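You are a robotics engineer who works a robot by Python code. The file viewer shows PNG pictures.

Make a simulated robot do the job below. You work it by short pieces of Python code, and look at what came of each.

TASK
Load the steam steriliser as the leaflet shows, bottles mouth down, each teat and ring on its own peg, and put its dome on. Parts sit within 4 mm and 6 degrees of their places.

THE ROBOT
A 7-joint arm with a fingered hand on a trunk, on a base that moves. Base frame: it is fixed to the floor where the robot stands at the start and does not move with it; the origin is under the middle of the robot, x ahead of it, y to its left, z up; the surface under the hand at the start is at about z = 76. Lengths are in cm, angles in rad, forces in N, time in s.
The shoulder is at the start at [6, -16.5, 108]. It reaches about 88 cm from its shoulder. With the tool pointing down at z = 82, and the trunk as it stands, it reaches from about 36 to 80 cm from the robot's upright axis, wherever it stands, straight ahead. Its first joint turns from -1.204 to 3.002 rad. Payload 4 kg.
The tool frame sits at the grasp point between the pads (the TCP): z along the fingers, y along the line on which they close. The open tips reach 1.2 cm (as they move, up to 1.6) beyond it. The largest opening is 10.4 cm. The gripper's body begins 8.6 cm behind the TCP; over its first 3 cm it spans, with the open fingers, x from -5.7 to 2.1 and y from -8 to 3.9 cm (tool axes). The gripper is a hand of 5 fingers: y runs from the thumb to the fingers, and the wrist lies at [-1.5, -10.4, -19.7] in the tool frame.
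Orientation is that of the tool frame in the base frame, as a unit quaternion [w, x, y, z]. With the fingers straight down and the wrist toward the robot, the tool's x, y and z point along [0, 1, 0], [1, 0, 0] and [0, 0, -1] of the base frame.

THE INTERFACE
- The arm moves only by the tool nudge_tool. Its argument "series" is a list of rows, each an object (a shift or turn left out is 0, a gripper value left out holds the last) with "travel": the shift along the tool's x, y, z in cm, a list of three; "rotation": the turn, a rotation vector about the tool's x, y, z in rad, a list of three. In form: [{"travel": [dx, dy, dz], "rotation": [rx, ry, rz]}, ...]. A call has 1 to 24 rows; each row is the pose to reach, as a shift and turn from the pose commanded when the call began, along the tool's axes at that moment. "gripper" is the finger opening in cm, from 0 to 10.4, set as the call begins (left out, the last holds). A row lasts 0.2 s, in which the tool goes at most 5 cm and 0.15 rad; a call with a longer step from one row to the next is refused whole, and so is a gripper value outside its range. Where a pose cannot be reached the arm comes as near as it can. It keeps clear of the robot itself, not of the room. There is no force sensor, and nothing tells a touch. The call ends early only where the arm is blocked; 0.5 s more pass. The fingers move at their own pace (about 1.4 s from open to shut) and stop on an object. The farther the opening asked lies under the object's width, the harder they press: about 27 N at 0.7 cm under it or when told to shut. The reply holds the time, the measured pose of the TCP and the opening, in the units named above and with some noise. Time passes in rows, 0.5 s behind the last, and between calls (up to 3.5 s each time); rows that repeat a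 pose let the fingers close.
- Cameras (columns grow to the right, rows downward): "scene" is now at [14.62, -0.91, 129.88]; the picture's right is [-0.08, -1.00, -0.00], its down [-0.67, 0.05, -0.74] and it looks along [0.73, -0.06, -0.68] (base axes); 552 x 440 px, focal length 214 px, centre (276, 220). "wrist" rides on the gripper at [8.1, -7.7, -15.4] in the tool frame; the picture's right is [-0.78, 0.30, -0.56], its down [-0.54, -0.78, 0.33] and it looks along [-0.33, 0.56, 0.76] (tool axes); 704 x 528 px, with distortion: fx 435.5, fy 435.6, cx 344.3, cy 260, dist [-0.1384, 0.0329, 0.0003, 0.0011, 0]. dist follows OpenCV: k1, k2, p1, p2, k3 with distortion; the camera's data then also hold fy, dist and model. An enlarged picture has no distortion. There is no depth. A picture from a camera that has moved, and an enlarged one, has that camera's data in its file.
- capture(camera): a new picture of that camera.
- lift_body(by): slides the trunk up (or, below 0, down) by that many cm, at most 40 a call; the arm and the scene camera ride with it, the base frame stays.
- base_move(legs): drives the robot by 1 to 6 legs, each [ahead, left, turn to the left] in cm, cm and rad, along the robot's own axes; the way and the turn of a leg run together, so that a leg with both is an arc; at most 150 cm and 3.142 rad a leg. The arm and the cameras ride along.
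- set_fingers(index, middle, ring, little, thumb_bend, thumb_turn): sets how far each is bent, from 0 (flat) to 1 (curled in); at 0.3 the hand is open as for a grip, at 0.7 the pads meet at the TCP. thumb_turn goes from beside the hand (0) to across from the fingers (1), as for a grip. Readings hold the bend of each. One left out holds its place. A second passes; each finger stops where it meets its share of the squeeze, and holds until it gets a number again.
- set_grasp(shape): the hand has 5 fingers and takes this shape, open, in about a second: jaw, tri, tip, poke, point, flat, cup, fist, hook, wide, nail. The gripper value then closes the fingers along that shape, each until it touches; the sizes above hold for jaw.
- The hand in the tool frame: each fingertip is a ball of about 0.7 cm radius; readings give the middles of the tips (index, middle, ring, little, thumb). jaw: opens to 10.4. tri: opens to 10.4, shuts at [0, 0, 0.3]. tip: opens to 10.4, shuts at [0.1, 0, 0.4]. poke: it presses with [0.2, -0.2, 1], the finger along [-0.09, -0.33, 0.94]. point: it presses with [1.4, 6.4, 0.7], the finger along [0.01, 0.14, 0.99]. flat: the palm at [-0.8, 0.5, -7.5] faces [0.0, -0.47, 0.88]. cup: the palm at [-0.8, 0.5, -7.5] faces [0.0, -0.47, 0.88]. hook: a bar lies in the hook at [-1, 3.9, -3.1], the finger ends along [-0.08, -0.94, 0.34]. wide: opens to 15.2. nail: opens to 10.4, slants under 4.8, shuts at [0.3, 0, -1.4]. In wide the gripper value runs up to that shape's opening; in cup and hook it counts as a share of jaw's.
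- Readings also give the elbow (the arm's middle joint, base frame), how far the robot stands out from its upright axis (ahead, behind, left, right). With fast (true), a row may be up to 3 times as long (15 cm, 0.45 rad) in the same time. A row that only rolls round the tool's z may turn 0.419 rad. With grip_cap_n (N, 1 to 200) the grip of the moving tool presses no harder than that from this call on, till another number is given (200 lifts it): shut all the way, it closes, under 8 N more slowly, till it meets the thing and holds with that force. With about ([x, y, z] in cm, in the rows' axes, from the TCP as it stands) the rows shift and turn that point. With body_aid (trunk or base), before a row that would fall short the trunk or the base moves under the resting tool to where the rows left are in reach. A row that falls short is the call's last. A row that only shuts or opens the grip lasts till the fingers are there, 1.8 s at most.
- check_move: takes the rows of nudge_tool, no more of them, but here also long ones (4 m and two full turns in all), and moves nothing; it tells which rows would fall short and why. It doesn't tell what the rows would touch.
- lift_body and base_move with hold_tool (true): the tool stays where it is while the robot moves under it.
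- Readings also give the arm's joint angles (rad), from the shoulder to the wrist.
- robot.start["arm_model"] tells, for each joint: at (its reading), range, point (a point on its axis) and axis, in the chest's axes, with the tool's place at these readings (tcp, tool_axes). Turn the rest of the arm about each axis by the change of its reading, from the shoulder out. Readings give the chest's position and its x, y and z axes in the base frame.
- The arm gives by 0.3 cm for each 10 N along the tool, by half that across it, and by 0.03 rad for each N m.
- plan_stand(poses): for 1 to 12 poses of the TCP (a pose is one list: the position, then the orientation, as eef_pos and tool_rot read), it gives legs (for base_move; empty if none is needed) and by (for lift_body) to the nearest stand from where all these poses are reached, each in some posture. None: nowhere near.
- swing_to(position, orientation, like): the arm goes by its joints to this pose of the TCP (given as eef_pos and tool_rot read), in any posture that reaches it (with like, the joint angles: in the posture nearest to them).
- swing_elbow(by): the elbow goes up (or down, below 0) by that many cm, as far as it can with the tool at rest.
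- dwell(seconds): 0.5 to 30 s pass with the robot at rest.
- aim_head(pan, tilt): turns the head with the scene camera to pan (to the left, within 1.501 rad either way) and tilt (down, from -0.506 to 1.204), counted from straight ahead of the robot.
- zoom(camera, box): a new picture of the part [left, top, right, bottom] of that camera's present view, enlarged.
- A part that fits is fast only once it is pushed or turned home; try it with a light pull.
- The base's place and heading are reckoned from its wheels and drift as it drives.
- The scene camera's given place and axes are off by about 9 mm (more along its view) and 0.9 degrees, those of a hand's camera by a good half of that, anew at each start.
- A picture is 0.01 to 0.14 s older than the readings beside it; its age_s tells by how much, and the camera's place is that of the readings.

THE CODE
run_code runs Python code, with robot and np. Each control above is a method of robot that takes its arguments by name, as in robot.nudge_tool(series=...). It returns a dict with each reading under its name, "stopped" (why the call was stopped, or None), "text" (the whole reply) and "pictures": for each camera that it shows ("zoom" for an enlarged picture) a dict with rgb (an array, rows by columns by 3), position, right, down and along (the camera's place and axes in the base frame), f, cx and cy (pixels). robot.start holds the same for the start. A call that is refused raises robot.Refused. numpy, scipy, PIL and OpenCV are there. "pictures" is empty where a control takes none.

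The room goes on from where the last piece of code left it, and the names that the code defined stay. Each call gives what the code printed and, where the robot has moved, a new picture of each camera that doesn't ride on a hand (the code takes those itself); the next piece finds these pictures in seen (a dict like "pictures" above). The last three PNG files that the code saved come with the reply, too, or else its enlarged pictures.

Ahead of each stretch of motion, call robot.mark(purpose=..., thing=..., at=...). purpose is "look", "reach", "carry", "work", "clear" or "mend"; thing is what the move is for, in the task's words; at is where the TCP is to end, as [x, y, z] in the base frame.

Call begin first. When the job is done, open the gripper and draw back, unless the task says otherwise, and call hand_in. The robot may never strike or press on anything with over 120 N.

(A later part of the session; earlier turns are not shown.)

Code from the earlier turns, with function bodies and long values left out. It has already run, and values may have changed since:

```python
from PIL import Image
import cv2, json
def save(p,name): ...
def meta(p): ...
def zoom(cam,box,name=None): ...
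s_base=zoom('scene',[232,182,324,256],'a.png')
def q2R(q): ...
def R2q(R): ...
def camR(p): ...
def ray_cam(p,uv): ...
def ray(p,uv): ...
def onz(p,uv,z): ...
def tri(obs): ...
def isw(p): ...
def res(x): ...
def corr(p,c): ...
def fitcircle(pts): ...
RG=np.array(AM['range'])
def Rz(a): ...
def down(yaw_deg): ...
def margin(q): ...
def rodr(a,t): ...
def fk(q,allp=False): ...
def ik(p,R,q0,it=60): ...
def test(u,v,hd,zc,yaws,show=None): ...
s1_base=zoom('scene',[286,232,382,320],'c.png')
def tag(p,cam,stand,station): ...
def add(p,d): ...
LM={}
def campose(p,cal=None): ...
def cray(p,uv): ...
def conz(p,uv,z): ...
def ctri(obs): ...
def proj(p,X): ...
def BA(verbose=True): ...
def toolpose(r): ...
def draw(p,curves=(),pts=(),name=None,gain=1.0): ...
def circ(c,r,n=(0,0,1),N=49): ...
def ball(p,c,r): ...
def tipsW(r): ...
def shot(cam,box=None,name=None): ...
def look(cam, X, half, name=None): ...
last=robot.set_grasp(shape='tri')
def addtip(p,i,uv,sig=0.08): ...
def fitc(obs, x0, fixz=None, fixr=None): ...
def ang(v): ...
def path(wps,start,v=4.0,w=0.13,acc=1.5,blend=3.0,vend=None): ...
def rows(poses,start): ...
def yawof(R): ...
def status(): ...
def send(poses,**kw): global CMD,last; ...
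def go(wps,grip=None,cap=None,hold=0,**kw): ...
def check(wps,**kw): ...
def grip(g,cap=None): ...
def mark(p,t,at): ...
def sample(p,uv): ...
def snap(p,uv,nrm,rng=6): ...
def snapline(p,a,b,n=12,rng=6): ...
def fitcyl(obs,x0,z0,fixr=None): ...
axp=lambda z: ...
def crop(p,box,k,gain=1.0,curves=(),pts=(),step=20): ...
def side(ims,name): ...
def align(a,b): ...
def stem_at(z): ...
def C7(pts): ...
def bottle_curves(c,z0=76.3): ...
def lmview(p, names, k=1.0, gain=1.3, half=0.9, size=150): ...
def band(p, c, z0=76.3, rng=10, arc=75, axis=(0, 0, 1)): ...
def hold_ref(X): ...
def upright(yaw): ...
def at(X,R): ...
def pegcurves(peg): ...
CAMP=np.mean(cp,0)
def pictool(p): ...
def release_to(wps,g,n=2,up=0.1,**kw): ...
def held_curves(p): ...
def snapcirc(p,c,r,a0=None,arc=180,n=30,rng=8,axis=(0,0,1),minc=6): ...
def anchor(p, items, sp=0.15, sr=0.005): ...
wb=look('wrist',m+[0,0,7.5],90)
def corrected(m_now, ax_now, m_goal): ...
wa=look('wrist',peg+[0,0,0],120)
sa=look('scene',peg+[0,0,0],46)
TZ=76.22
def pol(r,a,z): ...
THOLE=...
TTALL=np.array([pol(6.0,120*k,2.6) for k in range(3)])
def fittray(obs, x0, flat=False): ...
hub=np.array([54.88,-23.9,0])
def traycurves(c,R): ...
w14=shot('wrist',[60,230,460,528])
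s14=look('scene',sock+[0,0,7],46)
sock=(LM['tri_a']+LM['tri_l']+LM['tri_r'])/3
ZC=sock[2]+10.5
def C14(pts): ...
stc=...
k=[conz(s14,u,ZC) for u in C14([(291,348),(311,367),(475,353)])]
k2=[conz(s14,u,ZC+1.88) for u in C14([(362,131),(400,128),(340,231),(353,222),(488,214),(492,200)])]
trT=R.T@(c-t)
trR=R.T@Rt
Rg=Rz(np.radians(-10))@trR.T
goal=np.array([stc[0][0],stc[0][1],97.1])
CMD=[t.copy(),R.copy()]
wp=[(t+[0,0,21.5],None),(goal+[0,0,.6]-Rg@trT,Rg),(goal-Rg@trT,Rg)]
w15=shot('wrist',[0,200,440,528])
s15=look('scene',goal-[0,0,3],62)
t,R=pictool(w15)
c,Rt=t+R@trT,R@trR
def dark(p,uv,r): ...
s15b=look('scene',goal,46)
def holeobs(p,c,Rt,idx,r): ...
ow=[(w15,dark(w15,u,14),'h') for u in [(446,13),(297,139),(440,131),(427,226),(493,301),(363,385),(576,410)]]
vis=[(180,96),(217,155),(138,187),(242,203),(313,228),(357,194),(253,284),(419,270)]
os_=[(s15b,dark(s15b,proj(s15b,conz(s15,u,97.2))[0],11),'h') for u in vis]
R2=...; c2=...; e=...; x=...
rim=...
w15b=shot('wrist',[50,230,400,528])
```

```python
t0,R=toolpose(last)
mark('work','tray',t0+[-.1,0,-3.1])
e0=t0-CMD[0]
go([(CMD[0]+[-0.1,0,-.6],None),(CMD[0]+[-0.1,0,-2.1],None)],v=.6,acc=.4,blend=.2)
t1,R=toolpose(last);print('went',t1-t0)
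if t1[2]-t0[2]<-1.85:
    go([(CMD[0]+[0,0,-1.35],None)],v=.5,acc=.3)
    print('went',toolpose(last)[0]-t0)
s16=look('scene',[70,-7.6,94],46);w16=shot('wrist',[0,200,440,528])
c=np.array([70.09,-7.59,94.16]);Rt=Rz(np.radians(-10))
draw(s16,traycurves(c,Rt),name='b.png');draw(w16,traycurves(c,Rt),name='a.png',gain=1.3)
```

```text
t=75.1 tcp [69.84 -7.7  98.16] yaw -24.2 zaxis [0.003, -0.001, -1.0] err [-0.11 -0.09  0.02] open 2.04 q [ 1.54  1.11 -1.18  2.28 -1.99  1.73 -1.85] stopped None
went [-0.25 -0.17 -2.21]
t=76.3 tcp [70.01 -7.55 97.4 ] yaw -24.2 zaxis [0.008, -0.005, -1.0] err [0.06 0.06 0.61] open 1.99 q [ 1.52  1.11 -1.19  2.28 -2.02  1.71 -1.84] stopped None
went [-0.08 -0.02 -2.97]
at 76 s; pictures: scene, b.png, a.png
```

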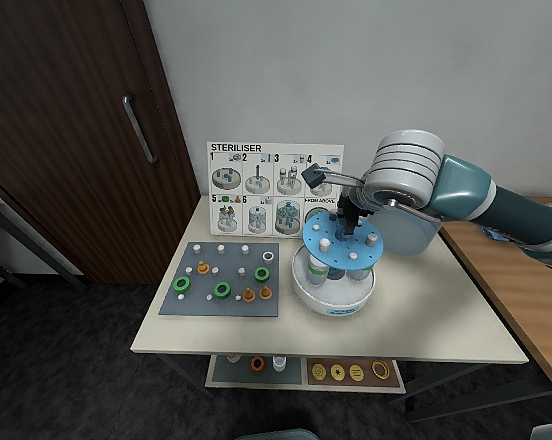

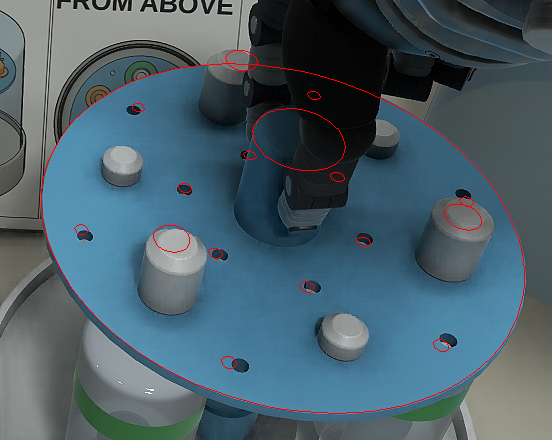

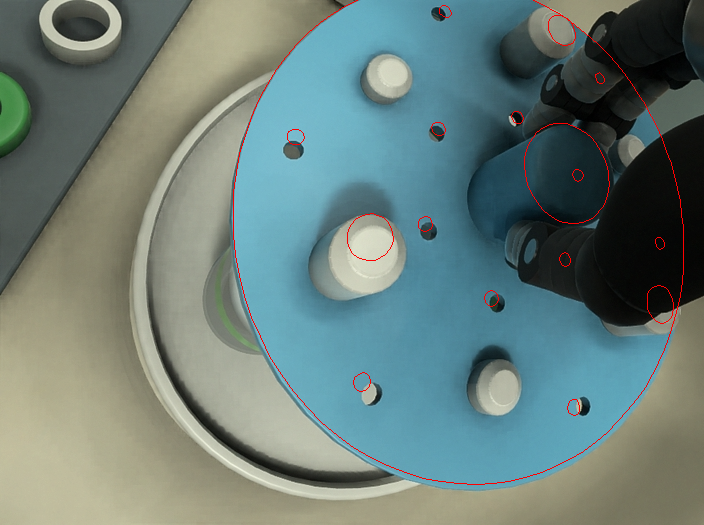

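```python
ow=[(w16,dark(w16,u,14),'h') for u in [(438,14),(293,150),(437,133),(428,231),(496,303),(371,393),(581,406)]]
os_=[(s16,dark(s16,u,11),'h') for u in [(134,109),(184,189),(85,235),(219,255),(312,287),(364,239),(240,365),(448,340)]]
for o in (ow,os_):
    x,e,(c2,R2)=fittray(o,list(c)+[-8,0,0]);print(x[:4],np.degrees(x[4:]),e)
print(last['fingertips'])
```

```text
[69.98 -7.58 94.23 -7.36] [ 0.14 -0.08] 0.34
[70.13 -7.64 94.13 -7.18] [ 0.12 -0.24] 0.34
[[0.93, 1.67, 0.49], [-0.8, 1.73, 0.39], [-2.51, -0.36, -6.65], [-3.73, -0.68, -6.94], [0.05, -2.15, 0.35]]
at 76 s; pictures: none, as the robot has not moved
```

```python
go([(CMD[0]+[0,0,.5],Rz(np.radians(-2.7))@CMD[1])],v=.4,w=.02,acc=.3)
s16=look('scene',[70,-7.6,94],46)
os_=[(s16,dark(s16,u,11),'h') for u in proj(s16,c+THOLE[[0,1,2,3,7,8,9,10]]@Rt.T)]
x,e,(c2,R2)=fittray(os_,list(c)+[-9,0,0]);print(x[:4],np.degrees(x[4:]),e)
draw(s16,traycurves(c2,R2),name='b.png')
print({n:LM[n] for n in ('ringA','ringB','ringC','teatA','teatB','teatC','ms1','mt1','matBR')})
```

```text
t=77.3 tcp [69.91 -7.53 97.43] yaw -27.0 zaxis [0.005, -0.001, -1.0] err [-0.04  0.08  0.14] open 1.99 q [ 1.53  1.09 -1.19  2.28 -2.02  1.75 -1.79] stopped None
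[ 70.11  -7.51  94.23 -10.53] [0.47 0.06] 0.31
{'ringA': array([78.56, 32.05, 78.26]), 'ringB': array([73.91, 21.63, 78.26]), 'ringC': array([75.8 , 10.47, 78.26]), 'teatA': array([82.83, 26.5 , 79.71]), 'teatB': array([70.96, 15.09, 79.69]), 'teatC': array([70.41, 10.63, 79.7 ]), 'ms1': array([75.27, 32.31, 77.12]), 'mt1': array([82.45, 30.17, 78.34]), 'matBR': array([86.73,  2.38, 76.31])}
at 77 s; pictures: scene, b.png
```

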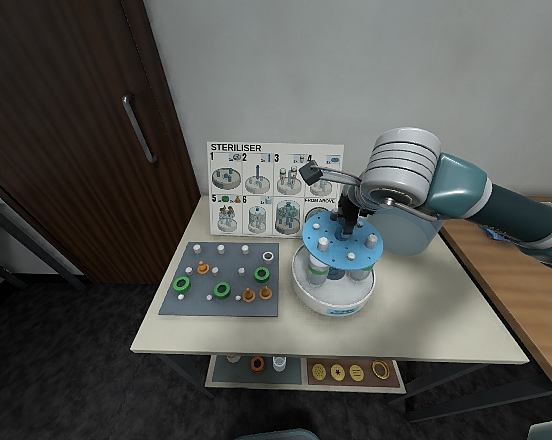

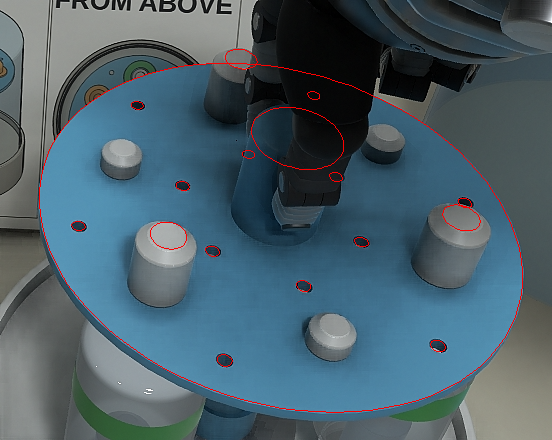

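```python
def chest(r=None):
    r=r or last;return np.array(r['chest position'],float),np.array(r['chest axes'],float).T
def armpts(q,dz=0):
    o,Rc=chest();p,R,pts,axs=fk(q,True);return o+[0,0,dz]+pts@Rc.T,o+[0,0,dz]+Rc@p,Rc@R
def obst(X):
    d=np.linalg.norm(X[:,:2]-[70.1,-7.6],axis=1)
    f=lambda r,z:np.hypot(np.maximum(d-r,0),np.maximum(X[:,2]-z,0))
    return np.minimum(np.minimum(f(8.9,94.3),f(7.1,98.1)),f(10.8,82.8))
def clearance(q,dz=0):
    P,t,R=armpts(q,dz);E,W=P[3],P[5];s=np.linspace(0,1,15)[:,None]
    palm=t+R@[-1.5,-2,-10]
    return min((obst(E+s*(W-E))-4).min(),obst(np.array([E,W])).min()-5.5,(obst(W+s*(palm-W))-4.5).min(),obst(np.array([t+R@CAMP]))[0]-3)
def track(q,targets,dz=0):
    o,Rc=chest();o=o+[0,0,dz];q=np.array(q,float)
    for p,R in targets:
        p=Rc.T@(p-o);R=Rc.T@R
        for k in range(6):
            a,b,pts,axs=fk(q,True);e=np.r_[p-a,30*cv2.Rodrigues(R@b.T)[0].ravel()];J=np.r_[np.cross(axs,a-pts).T,30*axs.T]
            q=np.clip(q+J.T@np.linalg.solve(J@J.T+np.eye(6),e),RG[:,0]+.03,RG[:,1]-.03)
    return q,np.linalg.norm(e)
q0=np.array(last['joint angles']);print(armpts(q0)[0][3],last['elbow'])
print('test b1',track(q0,path([(np.array([90.4,27.9,84.7]),down(5))],CMD))[0],'was [1.59 0.02 -1.71 1.32 -2.12 1.16 -1.94]')
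for dz in (0,10):
  for n in ('ringA','ringB','ringC','teatA','teatB','teatC'):
    s=''
    for y in (-90,-70,-50,-30,-10,10,35):
        X=LM[n].copy();X[2]=77.8
        q,e=track(q0,path([(X+[0,0,22],down(y)),(X,down(y))],[CMD[0]+[0,0,dz],CMD[1]]),dz)
        s+=' | %5.1f m%.2f e%3.0f'%(clearance(q,dz),margin(q),armpts(q,dz)[0][3][2]) if e<.3 else ' |        -        '
    print(dz,n,s)
```

```text
[ 42.41 -29.32 108.12] [42.47, -29.44, 108.06]
test b1 [ 1.4   0.02 -1.46  1.31 -2.32  1.3  -2.07] was [1.59 0.02 -1.71 1.32 -2.12 1.16 -1.94]
0 ringA  |        -         |        -         |   7.8 m0.09 e106 |   2.6 m0.22 e103 |  -1.1 m0.34 e101 |  -3.4 m0.40 e100 |  -4.1 m0.52 e 98
0 ringB  |  10.1 m0.21 e112 |   7.7 m0.27 e111 |   4.3 m0.25 e108 |  -0.3 m0.26 e103 |  -2.7 m0.37 e100 |  -0.9 m0.34 e 98 |  -0.9 m0.49 e 97
0 ringC  |   5.8 m0.29 e112 |   3.6 m0.25 e109 |   0.7 m0.24 e105 |  -1.1 m0.29 e100 |  -0.5 m0.33 e 99 |  -0.8 m0.39 e 98 |  -3.3 m0.36 e 97
0 teatA  |        -         |   8.0 m0.11 e107 |   3.1 m0.24 e104 |  -1.7 m0.33 e101 |  -3.3 m0.41 e100 |  -4.1 m0.42 e 99 |  -3.3 m0.50 e 97
0 teatB  |   8.5 m0.30 e113 |   6.6 m0.26 e111 |   3.8 m0.23 e108 |   0.5 m0.24 e103 |   0.9 m0.31 e 99 |   1.3 m0.31 e 98 |   0.4 m0.36 e 97
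0 teatC  |   6.2 m0.29 e113 |   4.8 m0.25 e111 |   2.5 m0.22 e107 |   1.0 m0.25 e102 |   2.0 m0.27 e 99 |   2.0 m0.26 e 98 |  -0.1 m0.33 e 97
10 ringA  |        -         |        -         |  10.4 m0.07 e108 |   5.7 m0.21 e105 |   3.2 m0.26 e105 |   1.4 m0.23 e104 |   0.3 m0.36 e103
10 ringB  |  10.6 m0.21 e113 |   8.9 m0.28 e112 |   6.0 m0.30 e109 |   2.0 m0.30 e105 |   1.6 m0.16 e104 |   1.8 m0.13 e103 |   1.0 m0.30 e102
10 ringC  |   6.3 m0.30 e112 |   4.6 m0.29 e111 |   2.2 m0.31 e107 |   1.1 m0.18 e104 |   1.0 m0.12 e104 |   0.1 m0.18 e103 |  -2.7 m0.37 e104
10 teatA  |        -         |  10.8 m0.07 e109 |   6.3 m0.21 e107 |   3.0 m0.31 e105 |   1.6 m0.25 e105 |   0.9 m0.26 e104 |   0.3 m0.47 e103
10 teatB  |   8.7 m0.29 e113 |   7.4 m0.28 e112 |   5.2 m0.28 e110 |   2.7 m0.22 e105 |   3.1 m0.08 e104 |   3.3 m0.08 e103 |   1.8 m0.30 e103
10 teatC  |   6.2 m0.29 e113 |   5.6 m0.28 e112 |   3.9 m0.28 e109 |   3.1 m0.15 e104 |   3.6 m0.05 e104 |   3.0 m0.08 e103 |  -0.1 m0.35 e103
at 77 s; pictures: none, as the robot has not moved
```

```python
def swivel(q,X,R,dz):
    out=[]
    for sgn in (1,-1):
        qq=np.array(q)
        for k in range(40):
            a,b,pts,axs=fk(qq,True);J=np.r_[np.cross(axs,a-pts).T,30*axs.T];n=np.linalg.svd(J)[2][-1];n*=np.sign(n[0]-n[2])
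            qq,e=track(qq+sgn*.06*n,[(X,R)],dz)
            if e>.2 or margin(qq)<.06: break
            out.append((armpts(qq,dz)[0][3][2],clearance(qq,dz),margin(qq)))
    return np.array(sorted(out))
for dz in (0,10,18):
  for n,y in (('ringA',35),('ringB',-45),('ringB',-15),('ringC',-70),('teatA',-35),('teatB',-50),('teatC',-50)):
    X=LM[n].copy();X[2]=77.8
    q,e=track(q0,path([(X+[0,0,22],down(y)),(X,down(y))],[CMD[0]+[0,0,dz],CMD[1]]),dz)
    o=swivel(q,X,down(y),dz)
    print(dz,n,y,'default e%.0f c%.1f m%.2f'%(armpts(q,dz)[0][3][2],clearance(q,dz),margin(q)),'|',' '.join('e%.0f:c%.1f/m%.2f'%tuple(v) for v in o[np.linspace(0,len(o)-1,6).astype(int)]) if len(o) else '')
```

```text
0 ringA 35 default e98 c-4.1 m0.52 | e82:c4.3/m0.07 e88:c-1.1/m0.31 e99:c-4.3/m0.53 e108:c4.6/m0.49 e118:c12.3/m0.31 e123:c17.1/m0.07
0 ringB -45 default e107 c3.3 m0.25 | e100:c-3.1/m0.07 e105:c1.4/m0.19 e111:c7.2/m0.37 e116:c12.7/m0.30 e120:c15.0/m0.20 e124:c15.0/m0.06
0 ringB -15 default e100 c-3.0 m0.33 | e89:c-1.2/m0.08 e96:c-3.4/m0.25 e105:c1.3/m0.44 e114:c8.3/m0.47 e121:c13.7/m0.26 e126:c13.7/m0.07
0 ringC -70 default e109 c3.6 m0.25 | e103:c-0.4/m0.06 e107:c1.9/m0.17 e112:c5.2/m0.34 e116:c5.8/m0.36 e120:c5.8/m0.21 e123:c5.8/m0.08
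0 teatA -35 default e101 c-0.7 m0.31 | e92:c-0.8/m0.08 e97:c-1.9/m0.20 e103:c0.6/m0.33 e108:c5.4/m0.29 e114:c11.5/m0.20 e118:c17.5/m0.08
0 teatB -50 default e108 c3.8 m0.23 | e102:c-1.2/m0.07 e107:c3.2/m0.20 e114:c8.0/m0.42 e118:c9.0/m0.34 e123:c9.0/m0.20 e126:c9.0/m0.07
0 teatC -50 default e107 c2.5 m0.22 | e102:c-0.2/m0.07 e106:c2.0/m0.20 e112:c5.0/m0.37 e117:c5.0/m0.36 e121:c5.0/m0.22 e125:c5.0/m0.08
10 ringA 35 default e103 c0.3 m0.36 | e91:c6.2/m0.07 e96:c0.9/m0.22 e104:c0.8/m0.37 e111:c7.1/m0.45 e118:c12.4/m0.29 e123:c16.3/m0.06
10 ringB -45 default e109 c5.1 m0.30 | e98:c0.4/m0.08 e102:c0.1/m0.15 e107:c3.6/m0.26 e114:c10.3/m0.34 e118:c14.7/m0.24 e123:c15.0/m0.08
10 ringB -15 default e104 c1.4 m0.18 | e100:c0.7/m0.06 e105:c2.0/m0.20 e110:c5.9/m0.33 e115:c8.9/m0.40 e120:c12.6/m0.23 e124:c13.7/m0.07
10 ringC -70 default e111 c4.6 m0.29 | e102:c0.4/m0.07 e106:c2.0/m0.16 e110:c4.1/m0.27 e115:c5.8/m0.41 e119:c5.8/m0.25 e123:c5.8/m0.07
10 teatA -35 default e105 c3.5 m0.31 | e100:c2.4/m0.09 e104:c2.7/m0.26 e108:c5.8/m0.28 e112:c9.3/m0.24 e115:c13.2/m0.17 e119:c17.9/m0.07
10 teatB -50 default e110 c5.2 m0.28 | e101:c0.9/m0.07 e104:c1.8/m0.15 e110:c5.7/m0.30 e115:c8.5/m0.40 e120:c9.0/m0.24 e124:c9.0/m0.08
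10 teatC -50 default e109 c3.9 m0.28 | e99:c2.8/m0.07 e103:c2.2/m0.15 e108:c3.5/m0.26 e114:c5.0/m0.42 e119:c5.0/m0.24 e123:c5.0/m0.07
18 ringA 35 default e107 c5.2 m0.26 | e99:c7.2/m0.07 e103:c4.8/m0.18 e108:c5.6/m0.27 e114:c9.3/m0.33 e118:c12.6/m0.30 e122:c15.7/m0.07
18 ringB -45 default e110 c7.3 m0.33 | e105:c4.5/m0.07 e108:c5.8/m0.24 e112:c9.2/m0.38 e116:c12.6/m0.31 e119:c15.0/m0.21 e123:c15.0/m0.08
18 ringB -15 default e108 c5.6 m0.04 | e109:c6.0/m0.07 e111:c7.0/m0.13 e114:c8.8/m0.22 e117:c10.7/m0.30 e120:c12.8/m0.20 e123:c13.7/m0.08
18 ringC -70 default e112 c5.8 m0.35 | e104:c3.8/m0.09 e107:c3.9/m0.22 e110:c5.3/m0.31 e115:c5.8/m0.46 e119:c5.8/m0.27 e123:c5.8/m0.07
18 teatA -35 default e109 c8.4 m0.23 | e107:c7.4/m0.08 e109:c8.8/m0.25 e112:c10.6/m0.22 e114:c12.9/m0.18 e116:c15.3/m0.13 e119:c17.9/m0.07
18 teatB -50 default e111 c6.9 m0.34 | e105:c5.1/m0.08 e107:c5.5/m0.20 e112:c7.3/m0.37 e115:c9.0/m0.39 e119:c9.0/m0.24 e122:c9.0/m0.09
18 teatC -50 default e110 c5.0 m0.26 | e106:c5.0/m0.07 e108:c5.0/m0.18 e113:c5.0/m0.33 e115:c5.0/m0.39 e119:c5.0/m0.23 e122:c5.0/m0.08
at 77 s; pictures: none, as the robot has not moved
```

```python
mark('clear','tray',CMD[0]+[0,0,17])
grip(5.8)
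last=robot.lift_body(by=17.0);CMD=list(toolpose(last));status();print(last['elbow'],last['chest position'])
rg=LM['ringC'].copy();rg[2]=0;Rb=down(-75)
wp=[(rg+[0,0,92],Rb),(rg+[0,0,80.8],Rb)]
ps=path(wp,CMD,v=4.2,acc=1.2,blend=6)
q=np.array(last['joint angles']);cl=[]
for p in ps: q,e=track(q,[p]);cl.append(round(clearance(q),1))
print(cl,[np.round(p[0],0).tolist() for p in ps[::2]]);check(wp)
s17=look('scene',[70,-7.6,94],46);draw(s17,traycurves(c2,R2),name='b.png')
s17m=look('scene',[77,20,77],62);draw(s17m,pts=[LM[n] for n in LM],name='a.png')
```

```text
t=79.2 tcp [69.98 -7.58 97.54] yaw -27.0 zaxis [0.005, -0.001, -1.0] err [0.03 0.03 0.25] open 5.84 q [ 1.53  1.09 -1.19  2.28 -2.02  1.75 -1.79] stopped None
tips [[0.8, 3.64, 0.45], [-0.93, 3.66, 0.47], [-2.53, -0.74, -5.64], [-3.67, -0.8, -6.22], [0.06, -3.73, 0.35]]
t=81.7 tcp [ 70.16  -7.62 114.34] yaw -27.0 zaxis [0.005, -0.001, -1.0] err [0. 0. 0.] open 5.84 q [ 1.55  1.09 -1.2   2.28 -2.01  1.75 -1.79] stopped None
[42.41, -29.03, 125.16] [27.68, 19.56, 124.93]
[np.float64(21.2), np.float64(19.9), np.float64(17.7), np.float64(14.7), np.float64(11.8), np.float64(9.4), np.float64(8.0), np.float64(7.7), np.float64(7.9), np.float64(7.2), np.float64(6.6), np.float64(6.6), np.float64(6.4), np.float64(6.1)] [[70.0, -7.0, 114.0], [71.0, -4.0, 110.0], [73.0, 0.0, 104.0], [74.0, 5.0, 98.0], [75.0, 9.0, 92.0], [76.0, 10.0, 85.0], [76.0, 10.0, 81.0]]
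13 every row is in reach
fingertips at the last pose, as now bent (base frame): [[77.3, 7.2, 80.4], [75.6, 6.8, 80.5], [72.9, 10.5, 86.4], [71.9, 10.3, 87.1], [74.6, 14.1, 80.5]]
at 82 s; pictures: scene, b.png, a.png
```

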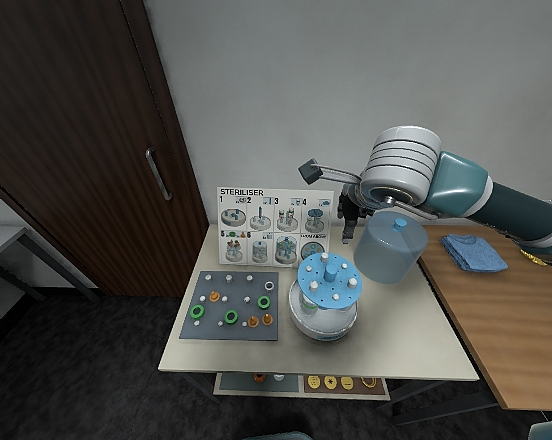

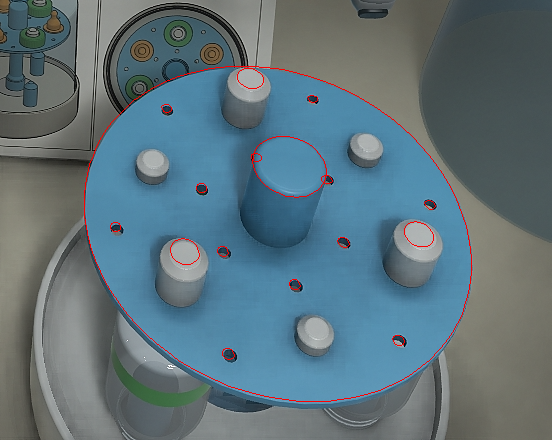

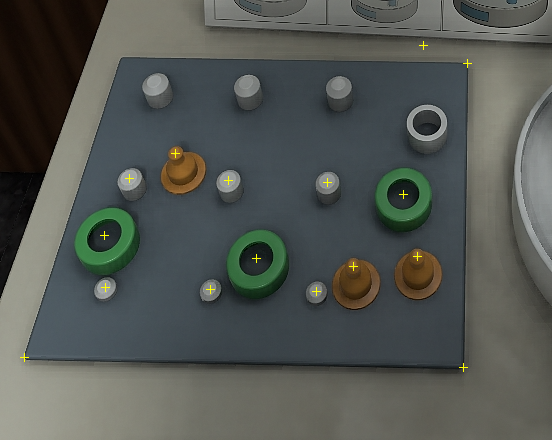

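```python
os_=[(s17,dark(s17,u,9),'h') for u in proj(s17,c2+THOLE[[0,1,2,3,4,5,7,8,9,10]]@R2.T)]
x,e,(TC,TR)=fittray(os_,list(c2)+[-10,0,0]);print(x[:4],np.degrees(x[4:]),e)
wp=[(rg+[0,0,101],down(-65)),(rg+[0,0,90],Rb),(rg+[0,0,80.8],Rb)]
mark('reach','ring',rg+[0,0,77.8])
go(wp,v=4.2,acc=1.2,blend=7)
RZ=78.26
def ringfit(p,c,z,rng=14):
    c=np.array([c[0],c[1],z])
    for r_ in (rng,5):
        e=snapcirc(p,c,1.27,n=40,rng=r_);x,err=fitc([(p,e)],list(c)+[1.27],fixz=z);c=x[:3]
    return x,err
def ringcurves(c,a=(0,0,1)): return [circ(c,1.27,a),circ(np.array(c)-0.2*np.array(a),2.2,a),(circ(np.array(c)-1.9*np.array(a),2.2,a),'yellow')]
w=look('wrist',rg+[0,0,78],100);x,e=ringfit(w,rg,RZ);t,R=pictool(w);print(x,e,'tool',t,'ring in tool',R.T@(x[:3]-t),last['elbow'])
T=t+np.array(last['fingertips'])@R.T
draw(w,ringcurves(x[:3])+[(ball(w,u,.7),'lime') for u in T[[0,1,4]]],pts=[LM[n] for n in LM],name='a.png',gain=1.5)
```

```text
[ 70.14  -7.59  94.01 -10.19] [ 0.22 -0.02] 0.24
t=84.7 tcp [75.54 10.52 80.81] yaw -74.8 zaxis [-0.008, -0.003, -1.0] err [-0.26  0.05  0.01] open 5.91 q [ 1.37  0.14 -2.06  1.54 -2.07  1.65 -0.44] stopped None
[75.85 10.29 78.26  1.22] 0.007 tool [75.53 10.42 80.74] ring in tool [0.29 0.2  2.48] [62.52, -6.15, 116.65]
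at 85 s; pictures: scene, a.png
```

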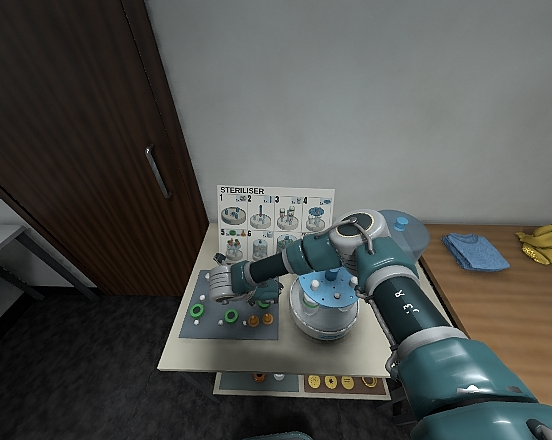

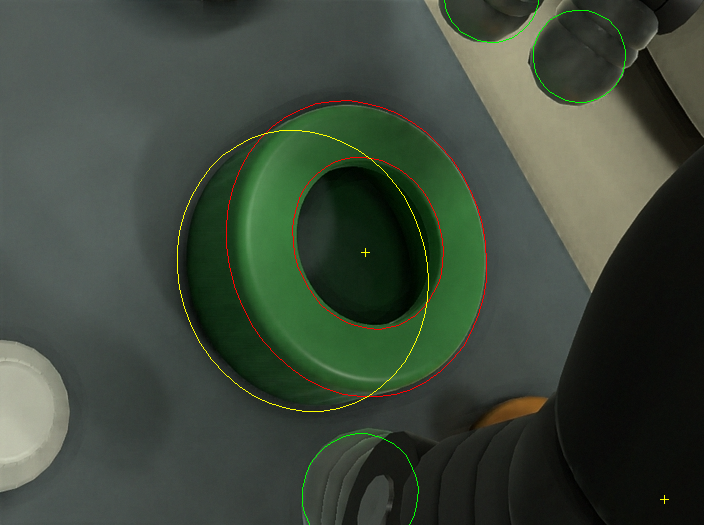

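```python
def pick_down(xw,z,offT=(0,-0.1),cap=8):
    # xw: the part's centre as seen in the last hand picture w
    t,R=pictool(w);d=np.array([xw[0],xw[1],0])-R@np.array([offT[0],offT[1],0])-t
    d[2]=z-(t[2]+last['eef_pos'][2])/2
    go([(CMD[0]+d*[1,1,.35],None),(CMD[0]+d,None)],v=1.3,acc=.8,blend=.5)
    grip(0,cap=cap)
def ringcurves(c,a=(0,0,1)): return [circ(c,1.22,a),(circ(np.array(c)-1.8*np.array(a),2.12,a),'yellow')]
pick_down(x,77.8)
w=look('wrist',rg+[0,0,78],100);x,e=ringfit(w,x,RZ);t,R=pictool(w);print(x,e,'tool',t,'ring in tool',R.T@(x[:3]-t))
T=t+np.array(last['fingertips'])@R.T
draw(w,ringcurves(x[:3])+[(ball(w,u,.7),'lime') for u in T[[0,1,4]]],name='a.png',gain=1.8)
```

```text
t=86.0 tcp [75.88 10.34 77.94] yaw -74.9 zaxis [-0.008, -0.003, -1.0] err [-0.26  0.1   0.11] open 5.91 q [ 1.32  0.12 -2.08  1.46 -2.1   1.6  -0.46] stopped None
t=87.7 tcp [75.88 10.39 77.89] yaw -74.8 zaxis [-0.007, -0.005, -1.0] err [-0.26  0.15  0.06] open 3.4 q [ 1.32  0.11 -2.08  1.46 -2.1   1.6  -0.46] stopped None
tips [[0.88, 2.23, 0.44], [-0.92, 2.14, 0.4], [-2.55, -0.69, -6.02], [-3.64, -0.82, -6.66], [-0.02, -2.83, 0.26]]
[75.85 10.52 78.26  1.22] 0.003 tool [75.89 10.39 77.86] ring in tool [-0.01 -0.13 -0.4 ]
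at 88 s; pictures: scene, a.png
```

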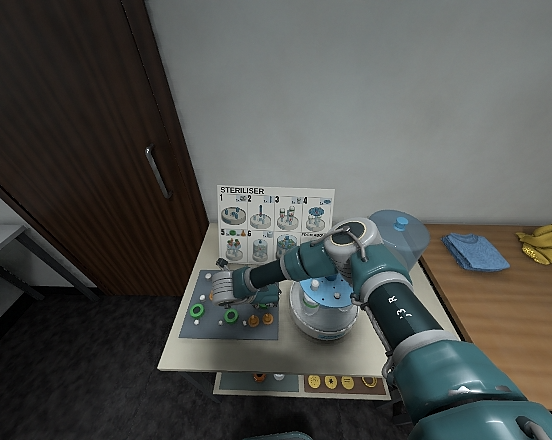

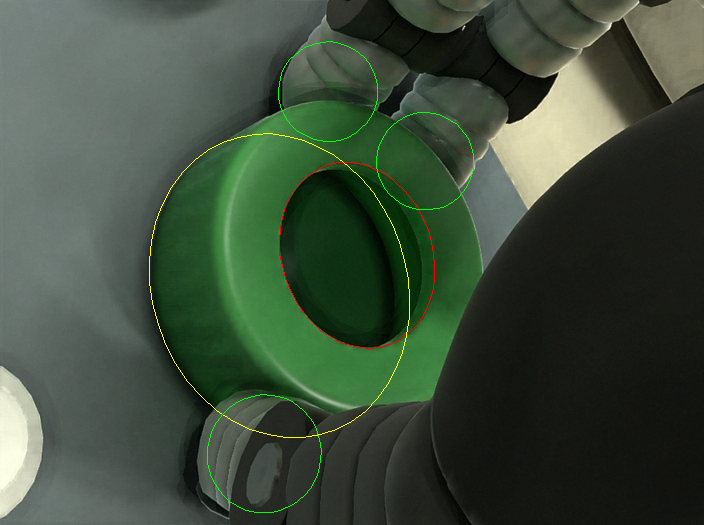

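```python
TC=np.array([70.12,-7.59,94.12]);TR=Rz(np.radians(-10.2))
refT=R.T@(x[:3]-t);axT=R.T@np.array([0,0,1.])
peg=TC+TR@TTALL[0];Rp=upright(-72)
t,R=toolpose(last);CMD=[(t+CMD[0])/2,R.copy()]
wp=[(np.array([t[0],t[1],101]),None),(at([peg[0],peg[1],101.2],Rp),Rp),(at([peg[0],peg[1],99.1],Rp),Rp)]
check(wp)
mark('carry','ring',at([peg[0],peg[1],96],Rp))
go(wp,v=4,acc=.9,blend=6)
def hoverlook():
    global wa,wb,sa
    wa=shot('wrist',[60,230,460,528]);wb=look('wrist',peg+[0,0,.5],90);sa=look('scene',TC+[0,0,2],46)
    t,R=pictool(wa);m=t+R@refT;print('held',m,'peg',peg)
    draw(wa,traycurves(TC,TR),name='a.png',gain=1.3);draw(wb,ringcurves(m,R@axT)+[(circ(peg,.62),'lime'),(circ(peg-[0,0,2.6],1.08),'lime')],name='b.png',gain=1.5);draw(sa,traycurves(TC,TR)+ringcurves(m,R@axT),name='c.png')
hoverlook()
```

```text
14 every row is in reach
fingertips at the last pose, as now bent (base frame): [[77.3, -10.8, 98.3], [75.6, -11.3, 98.3], [73.2, -9.0, 104.7], [72.1, -9.2, 105.3], [74.9, -6.2, 98.4]]
t=91.3 tcp [75.7  -9.04 98.76] yaw -72.3 zaxis [-0.002, -0.002, -1.0] err [-0.37 -0.26  0.06] open 3.4 q [ 1.83  0.72 -2.08  1.93 -1.99  1.63 -0.82] stopped None
held [75.64 -8.95 99.09] peg [76.03 -8.65 96.72]
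at 91 s; pictures: scene, a.png, b.png, c.png
```

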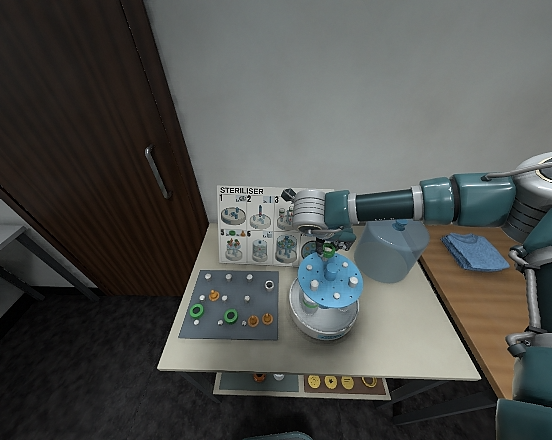

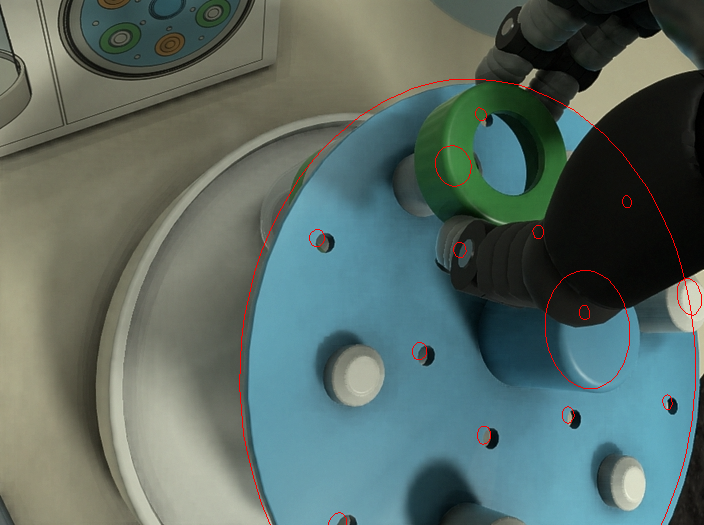

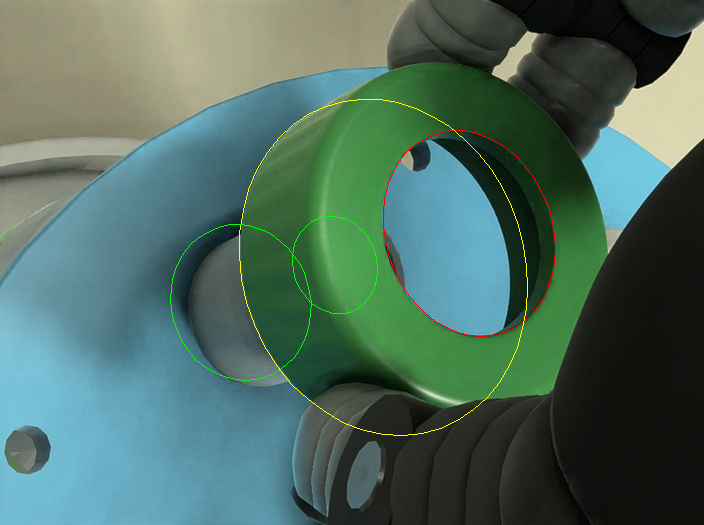

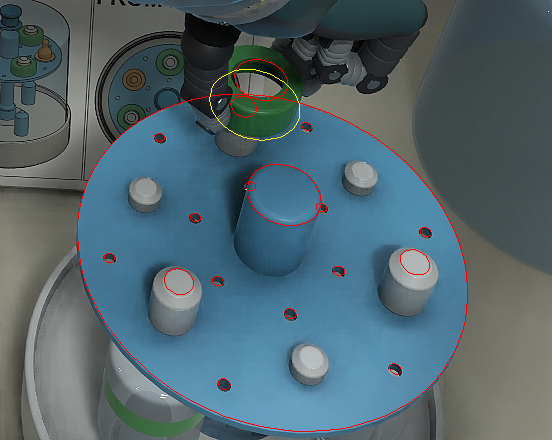

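```python
def trayin(p,pix,r=15):
    o=[(p,dark(p,u,r),'h') for u in pix]
    x,e,(c,Rt)=fittray(o,list(TC)+[-10,0,0]);print('tray',x[:4],np.degrees(x[4:]),e);return c,Rt
c,Rt=trayin(wa,[(325,242),(426,355),(489,438),(572,419),(670,405)])
t,R=pictool(wa);xr,e=ringfit(wb,t+R@refT,(t+R@refT)[2],8);print('ring',xr,e)
pg=c+Rt@TTALL[0];print('peg',pg,'offset',xr[:3]-pg, 'foot',fitc([(wb,[(189,305),(196,270),(215,247),(198,345),(225,375),(262,386)])],list(pg)+[1.08],fixz=c[2]))
print('scene ring',ringfit(sa,xr,xr[2],5))
```

```text
tray [ 69.83  -7.67  94.03 -10.28] [0.38 0.18] 0.3
ring [75.65 -8.94 99.09  1.22] 0.005
peg [75.75 -8.76 96.61] offset [-0.1  -0.18  2.49] foot (array([75.77, -8.79, 94.03,  1.06]), 0.004)
scene ring (array([75.86, -8.84, 99.09,  1.2 ]), 0.066)
at 91 s; pictures: none, as the robot has not moved
```

```python
def lower(off,dz):
    d=np.array([-off[0],-off[1],0]);t0=toolpose(last)[0]
    go([(CMD[0]+d+[0,0,-.4],None),(CMD[0]+d+[0,0,-dz],None)],v=.9,acc=.5,blend=.3);print('went',toolpose(last)[0]-t0,last['fingertips'])
lower([-.1,-.17],3.18)
hoverlook()
```

```text
t=92.8 tcp [75.91 -8.62 95.45] yaw -72.3 zaxis [-0.002, -0.002, -1.0] err [-0.26 -0.01 -0.07] open 3.41 q [ 1.77  0.69 -2.1   1.91 -2.04  1.59 -0.79] stopped None
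went [ 0.21  0.42 -3.31] [[0.76, 2.29, 0.33], [-0.92, 2.14, 0.4], [-2.45, -0.43, -6.5], [-3.74, -0.62, -7.0], [-0.02, -2.83, 0.26]]
held [75.85 -8.52 95.85] peg [76.03 -8.65 96.72]
at 93 s; pictures: scene, a.png, b.png, c.png
```

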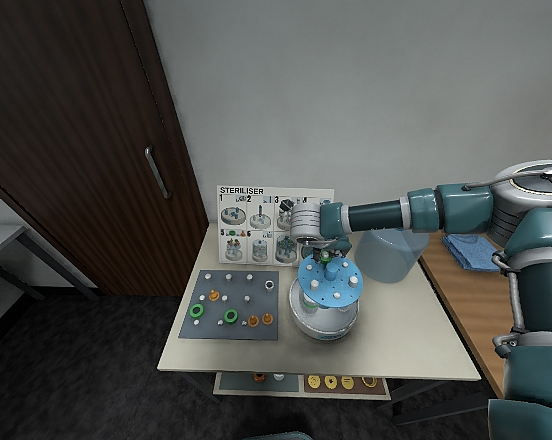

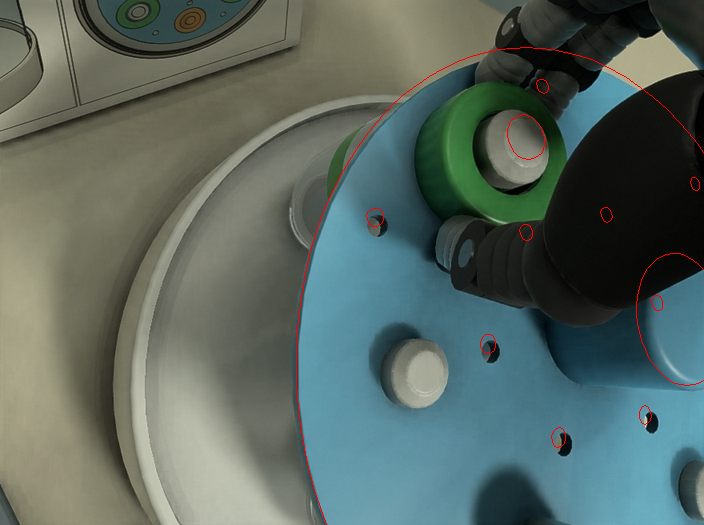

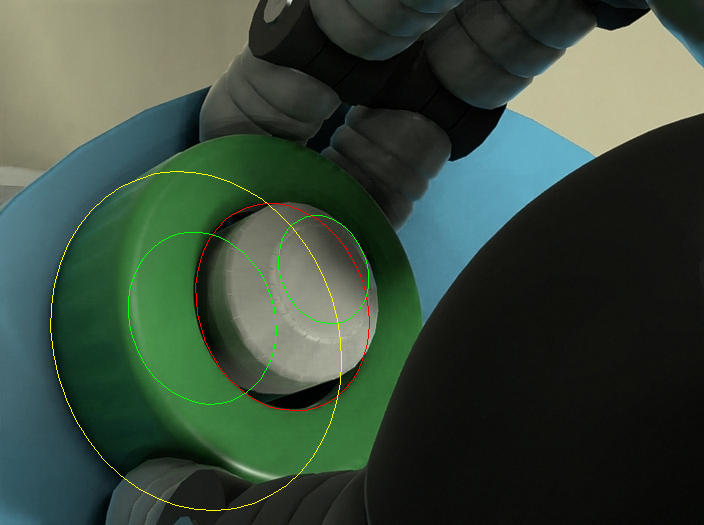

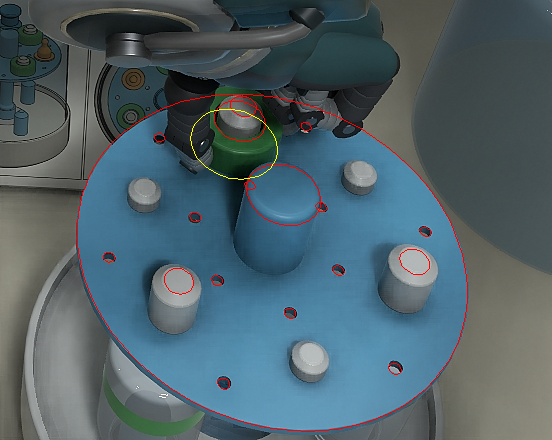

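```python
def leave(thing,g):
    p0,R0=CMD[0].copy(),CMD[1].copy();mark('clear',thing,p0+[0,0,4])
    return p0,R0,[(p0+[0,0,.03],R0),(p0+[0,0,.1],R0)]
def fetch(thing_done,thing,X,yaw,g,zh,via=None):
    p0,R0=CMD[0].copy(),CMD[1].copy();X=np.array([X[0],X[1],0]);Rb=down(yaw)
    mark('clear',thing_done,p0+[0,0,3.5])
    send([(p0+[0,0,.03],R0),(p0+[0,0,.1],R0),(p0+[0,0,.6],R0),(p0+[0,0,1.8],R0),(p0+[0,0,3.5],R0)],gripper=float(g))
    CMD[0]=(CMD[0]+toolpose(last)[0])/2
    wp=[(np.array([p0[0],p0[1],102.5]),None),(X+[0,0,101.5],Rb),(X+[0,0,zh],Rb)]
    ps=path(wp,CMD,v=4.2,acc=1.2,blend=8);q=np.array(last['joint angles']);cl=[]
    for p in ps: q,e=track(q,[p]);cl.append(clearance(q))
    print('clear %.1f margin %.2f'%(min(cl),margin(q)))
    r=robot.check_move(series=rows(ps,CMD));print(r['text'][:60])
    assert min(cl)>1.5 and 'every row' in r['text']
    mark('reach',thing,X+[0,0,77.8]);send(ps);print('elbow',last['elbow'])
def ringlook(rg):
    global w,x
    w=look('wrist',[rg[0],rg[1],78],100);x,e=ringfit(w,rg,RZ);t,R=pictool(w);print(x,e,'tool',t,'ring in tool',R.T@(x[:3]-t))
    T=t+np.array(last['fingertips'])@R.T
    draw(w,ringcurves(x[:3])+[(ball(w,u,.7),'lime') for u in T[[0,1,4]]],pts=[LM[n] for n in LM if n[0] in 'mr'],name='a.png',gain=1.5)
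rg=LM['ringB'].copy()
fetch('ring','ring',rg,-30,5.7,80.8)
ringlook(rg)
sa=look('scene',TC+[0,0,2],46);draw(sa,traycurves(TC,TR),name='b.png')
```

```text
t=95.3 tcp [75.66 -8.7  99.07] yaw -72.3 zaxis [-0.002, -0.002, -1.0] err [-0.51 -0.09  0.05] open 5.63 q [ 1.83  0.72 -2.06  1.93 -1.99  1.64 -0.83] stopped None
clear 7.2 margin 0.37
every row is in reach
fingertips at the last pose, as now be
t=98.7 tcp [74.01 21.52 80.97] yaw -30.4 zaxis [-0.0, 0.004, -1.0] err [ 0.1  -0.11  0.17] open 5.63 q [ 1.43  0.   -2.15  1.7  -2.35  1.45 -0.79] stopped None
elbow [63.76, -1.64, 117.98]
[74.02 21.64 78.26  1.21] 0.01 tool [73.99 21.57 80.96] ring in tool [ 0.07 -0.    2.7 ]
at 99 s; pictures: scene, a.png, b.png
```

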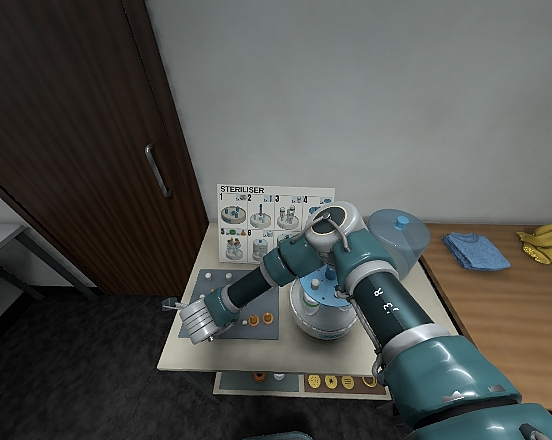

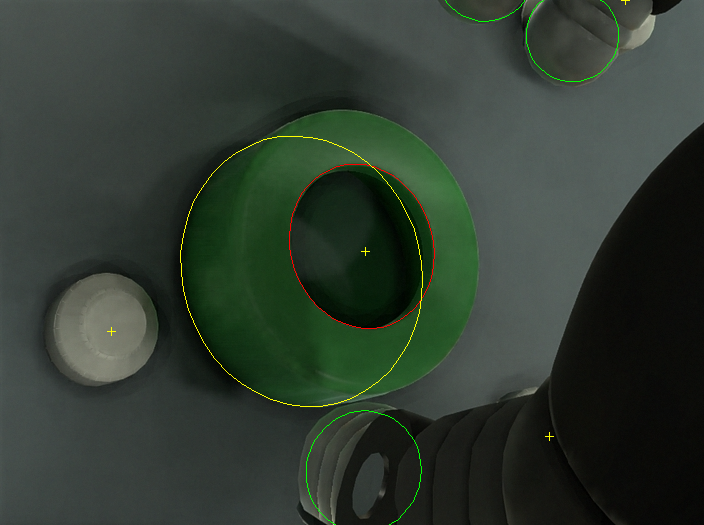

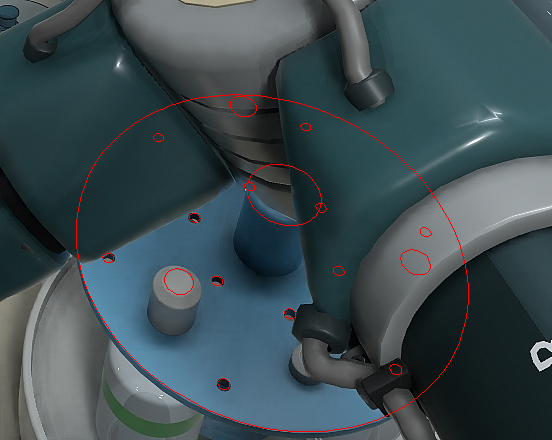

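```python
def carry(thing,peg,yaw,zh,zend):
    global Rp
    Rp=upright(yaw);t,R=toolpose(last);CMD[0]=(t+CMD[0])/2;CMD[1]=R.copy()
    g=at([peg[0],peg[1],zh],Rp)
    wp=[(np.array([t[0],t[1],102]),None),(np.array([g[0],g[1],max(101.5,g[2]+1.5)]),Rp),(g,Rp)]
    ps=path(wp,CMD,v=4,acc=.9,blend=7);q=np.array(last['joint angles']);cl=[]
    for p in ps: q,e=track(q,[p]);cl.append(clearance(q))
    print('clear %.1f margin %.2f'%(min(cl),margin(q)))
    r=robot.check_move(series=rows(ps,CMD));print(r['text'][:30])
    assert min(cl)>1.5 and 'every row' in r['text']
    mark('carry',thing,at([peg[0],peg[1],zend],Rp));send(ps)
pick_down(x,77.8)
ringlook(x);Image.open('a.png').save('d.png')
t,R=pictool(w);refT=R.T@(x[:3]-t);axT=R.T@np.array([0,0,1.])
assert 3.1<last['opening']<3.8 and np.linalg.norm(refT[:2])<.5
peg=TC+TR@TTALL[2]
carry('ring',peg,-30,99.1,96)
hoverlook()
```

```text
t=99.8 tcp [74.05 21.79 77.73] yaw -30.5 zaxis [0.001, 0.003, -1.0] err [0.02 0.14 0.1 ] open 5.67 q [ 1.32  0.   -2.14  1.61 -2.44  1.44 -0.83] stopped None
t=100.5 tcp [74.02 21.81 77.75] yaw -30.5 zaxis [0.002, 0.004, -1.0] err [-0.01  0.16  0.12] open 4.52 q [ 1.32  0.   -2.14  1.61 -2.44  1.44 -0.83] stopped None
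tips [[0.93, 2.94, 0.42], [-0.9, 2.84, 0.39], [-2.53, -0.69, -5.47], [-3.61, -0.83, -6.21], [0.0, -3.06, 0.29]]
Traceback (most recent call last):
  File "code75", line 19, in ringlook
    w=look('wrist',[rg[0],rg[1],78],100);x,e=ringfit(w,rg,RZ);t,R=pictool(w);print(x,e,'tool',t,'ring in tool',R.T@(x[:3]-t))
                                             ~~~~~~~^^^^^^^^^
  File "code70", line 11, in ringfit
    e=snapcirc(p,c,1.27,n=40,rng=r_);x,err=fitc([(p,e)],list(c)+[1.27],fixz=z);c=x[:3]
                                           ~~~~^^^^^^^^^^^^^^^^^^^^^^^^^^^^^^^
  File "code20", line 8, in fitc
    s=least_squares(f,np.array(x0,float),loss='soft_l1',f_scale=.03);return s.x,round(float(np.sqrt((s.fun**2).mean())),3)
  File "code20", line 6, in f
    P=O+D*((x[2]-O[:,2])/D[:,2])[:,None];r=np.linalg.norm(P[:,:2]-x[:2],axis=1)-x[3]
                 ~^^^^^
IndexError: too many indices for array: array is 1-dimensional, but 2 were indexed
at 100 s; pictures: scene, 270_zoom.png
```

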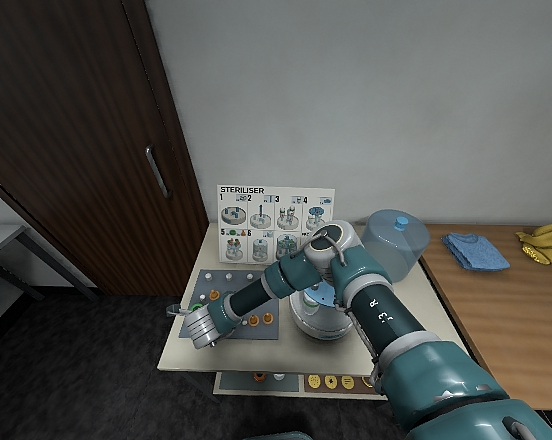

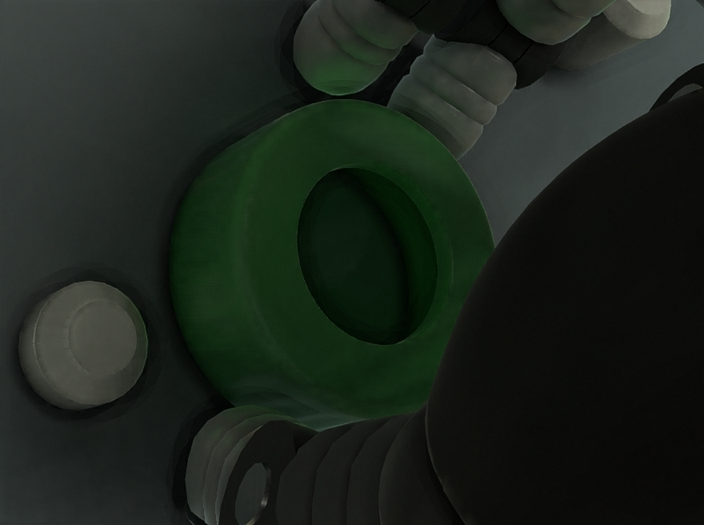

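```python
_snapcirc=snapcirc
def snapcirc(p,c,r,a0=None,arc=180,n=30,rng=8,axis=(0,0,1),minc=2): return _snapcirc(p,c,r,a0,arc,n,rng,axis,minc)
last=robot.dwell(seconds=0.5);status();print(last['fingertips'])
ringlook(x)
```

```text
t=101.0 tcp [74.03 21.81 77.78] yaw -30.5 zaxis [-0.0, 0.004, -1.0] err [-0.    0.16  0.15] open 3.62 q [ 1.32  0.   -2.14  1.61 -2.44  1.44 -0.83] stopped None
[[0.9, 2.2, 0.41], [-0.8, 2.52, 0.41], [-2.53, -0.69, -5.47], [-3.61, -0.83, -6.21], [0.04, -2.92, 0.36]]
[73.96 21.51 78.26  1.22] 0.027 tool [74.19 21.69 77.9 ] ring in tool [-0.27 -0.11 -0.36]
at 101 s; pictures: scene, a.png
```

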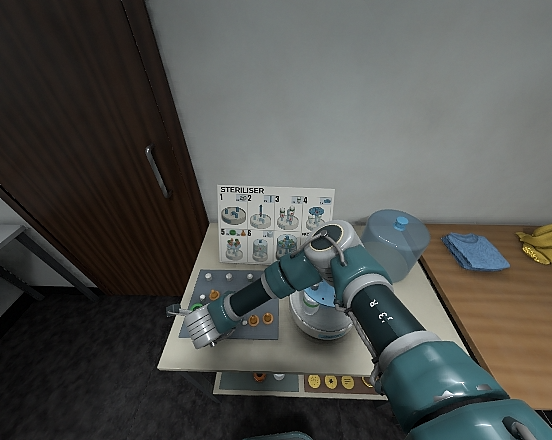

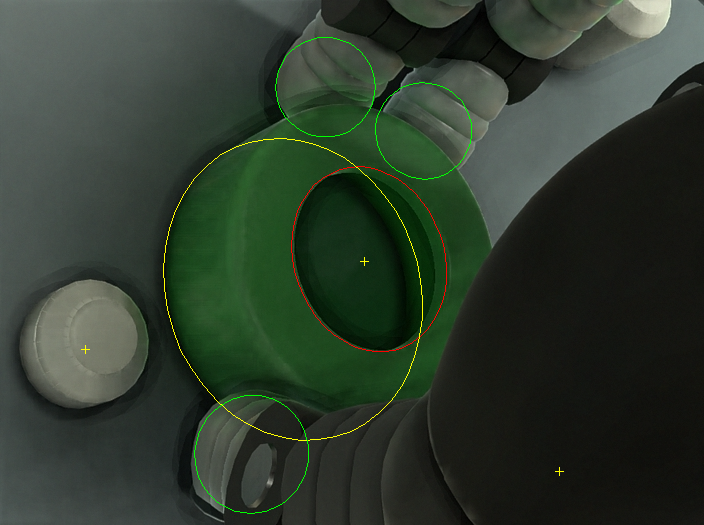

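```python
t,R=pictool(w);refT=R.T@(x[:3]-t);axT=R.T@np.array([0,0,1.])
peg=TC+TR@TTALL[2]
carry('ring',peg,-30,99.1,96)
print(last['fingertips'])
hoverlook()
```

```text
clear 6.2 margin 0.15
every row is in reach
fingerti
t=105.3 tcp [ 66.79 -12.06  98.6 ] yaw -29.8 zaxis [0.004, -0.002, -1.0] err [ 0.32 -0.07 -0.14] open 3.48 q [ 1.79  1.29 -2.03  2.36 -2.38  1.31 -1.56] stopped None
[[0.9, 2.2, 0.41], [-0.89, 2.44, 0.46], [-2.49, -0.39, -6.53], [-3.64, -0.58, -7.02], [-0.05, -2.76, 0.26]]
held [ 66.6  -12.29  99.  ] peg [ 66.25 -12.17  96.72]
at 105 s; pictures: scene, a.png, b.png, c.png
```

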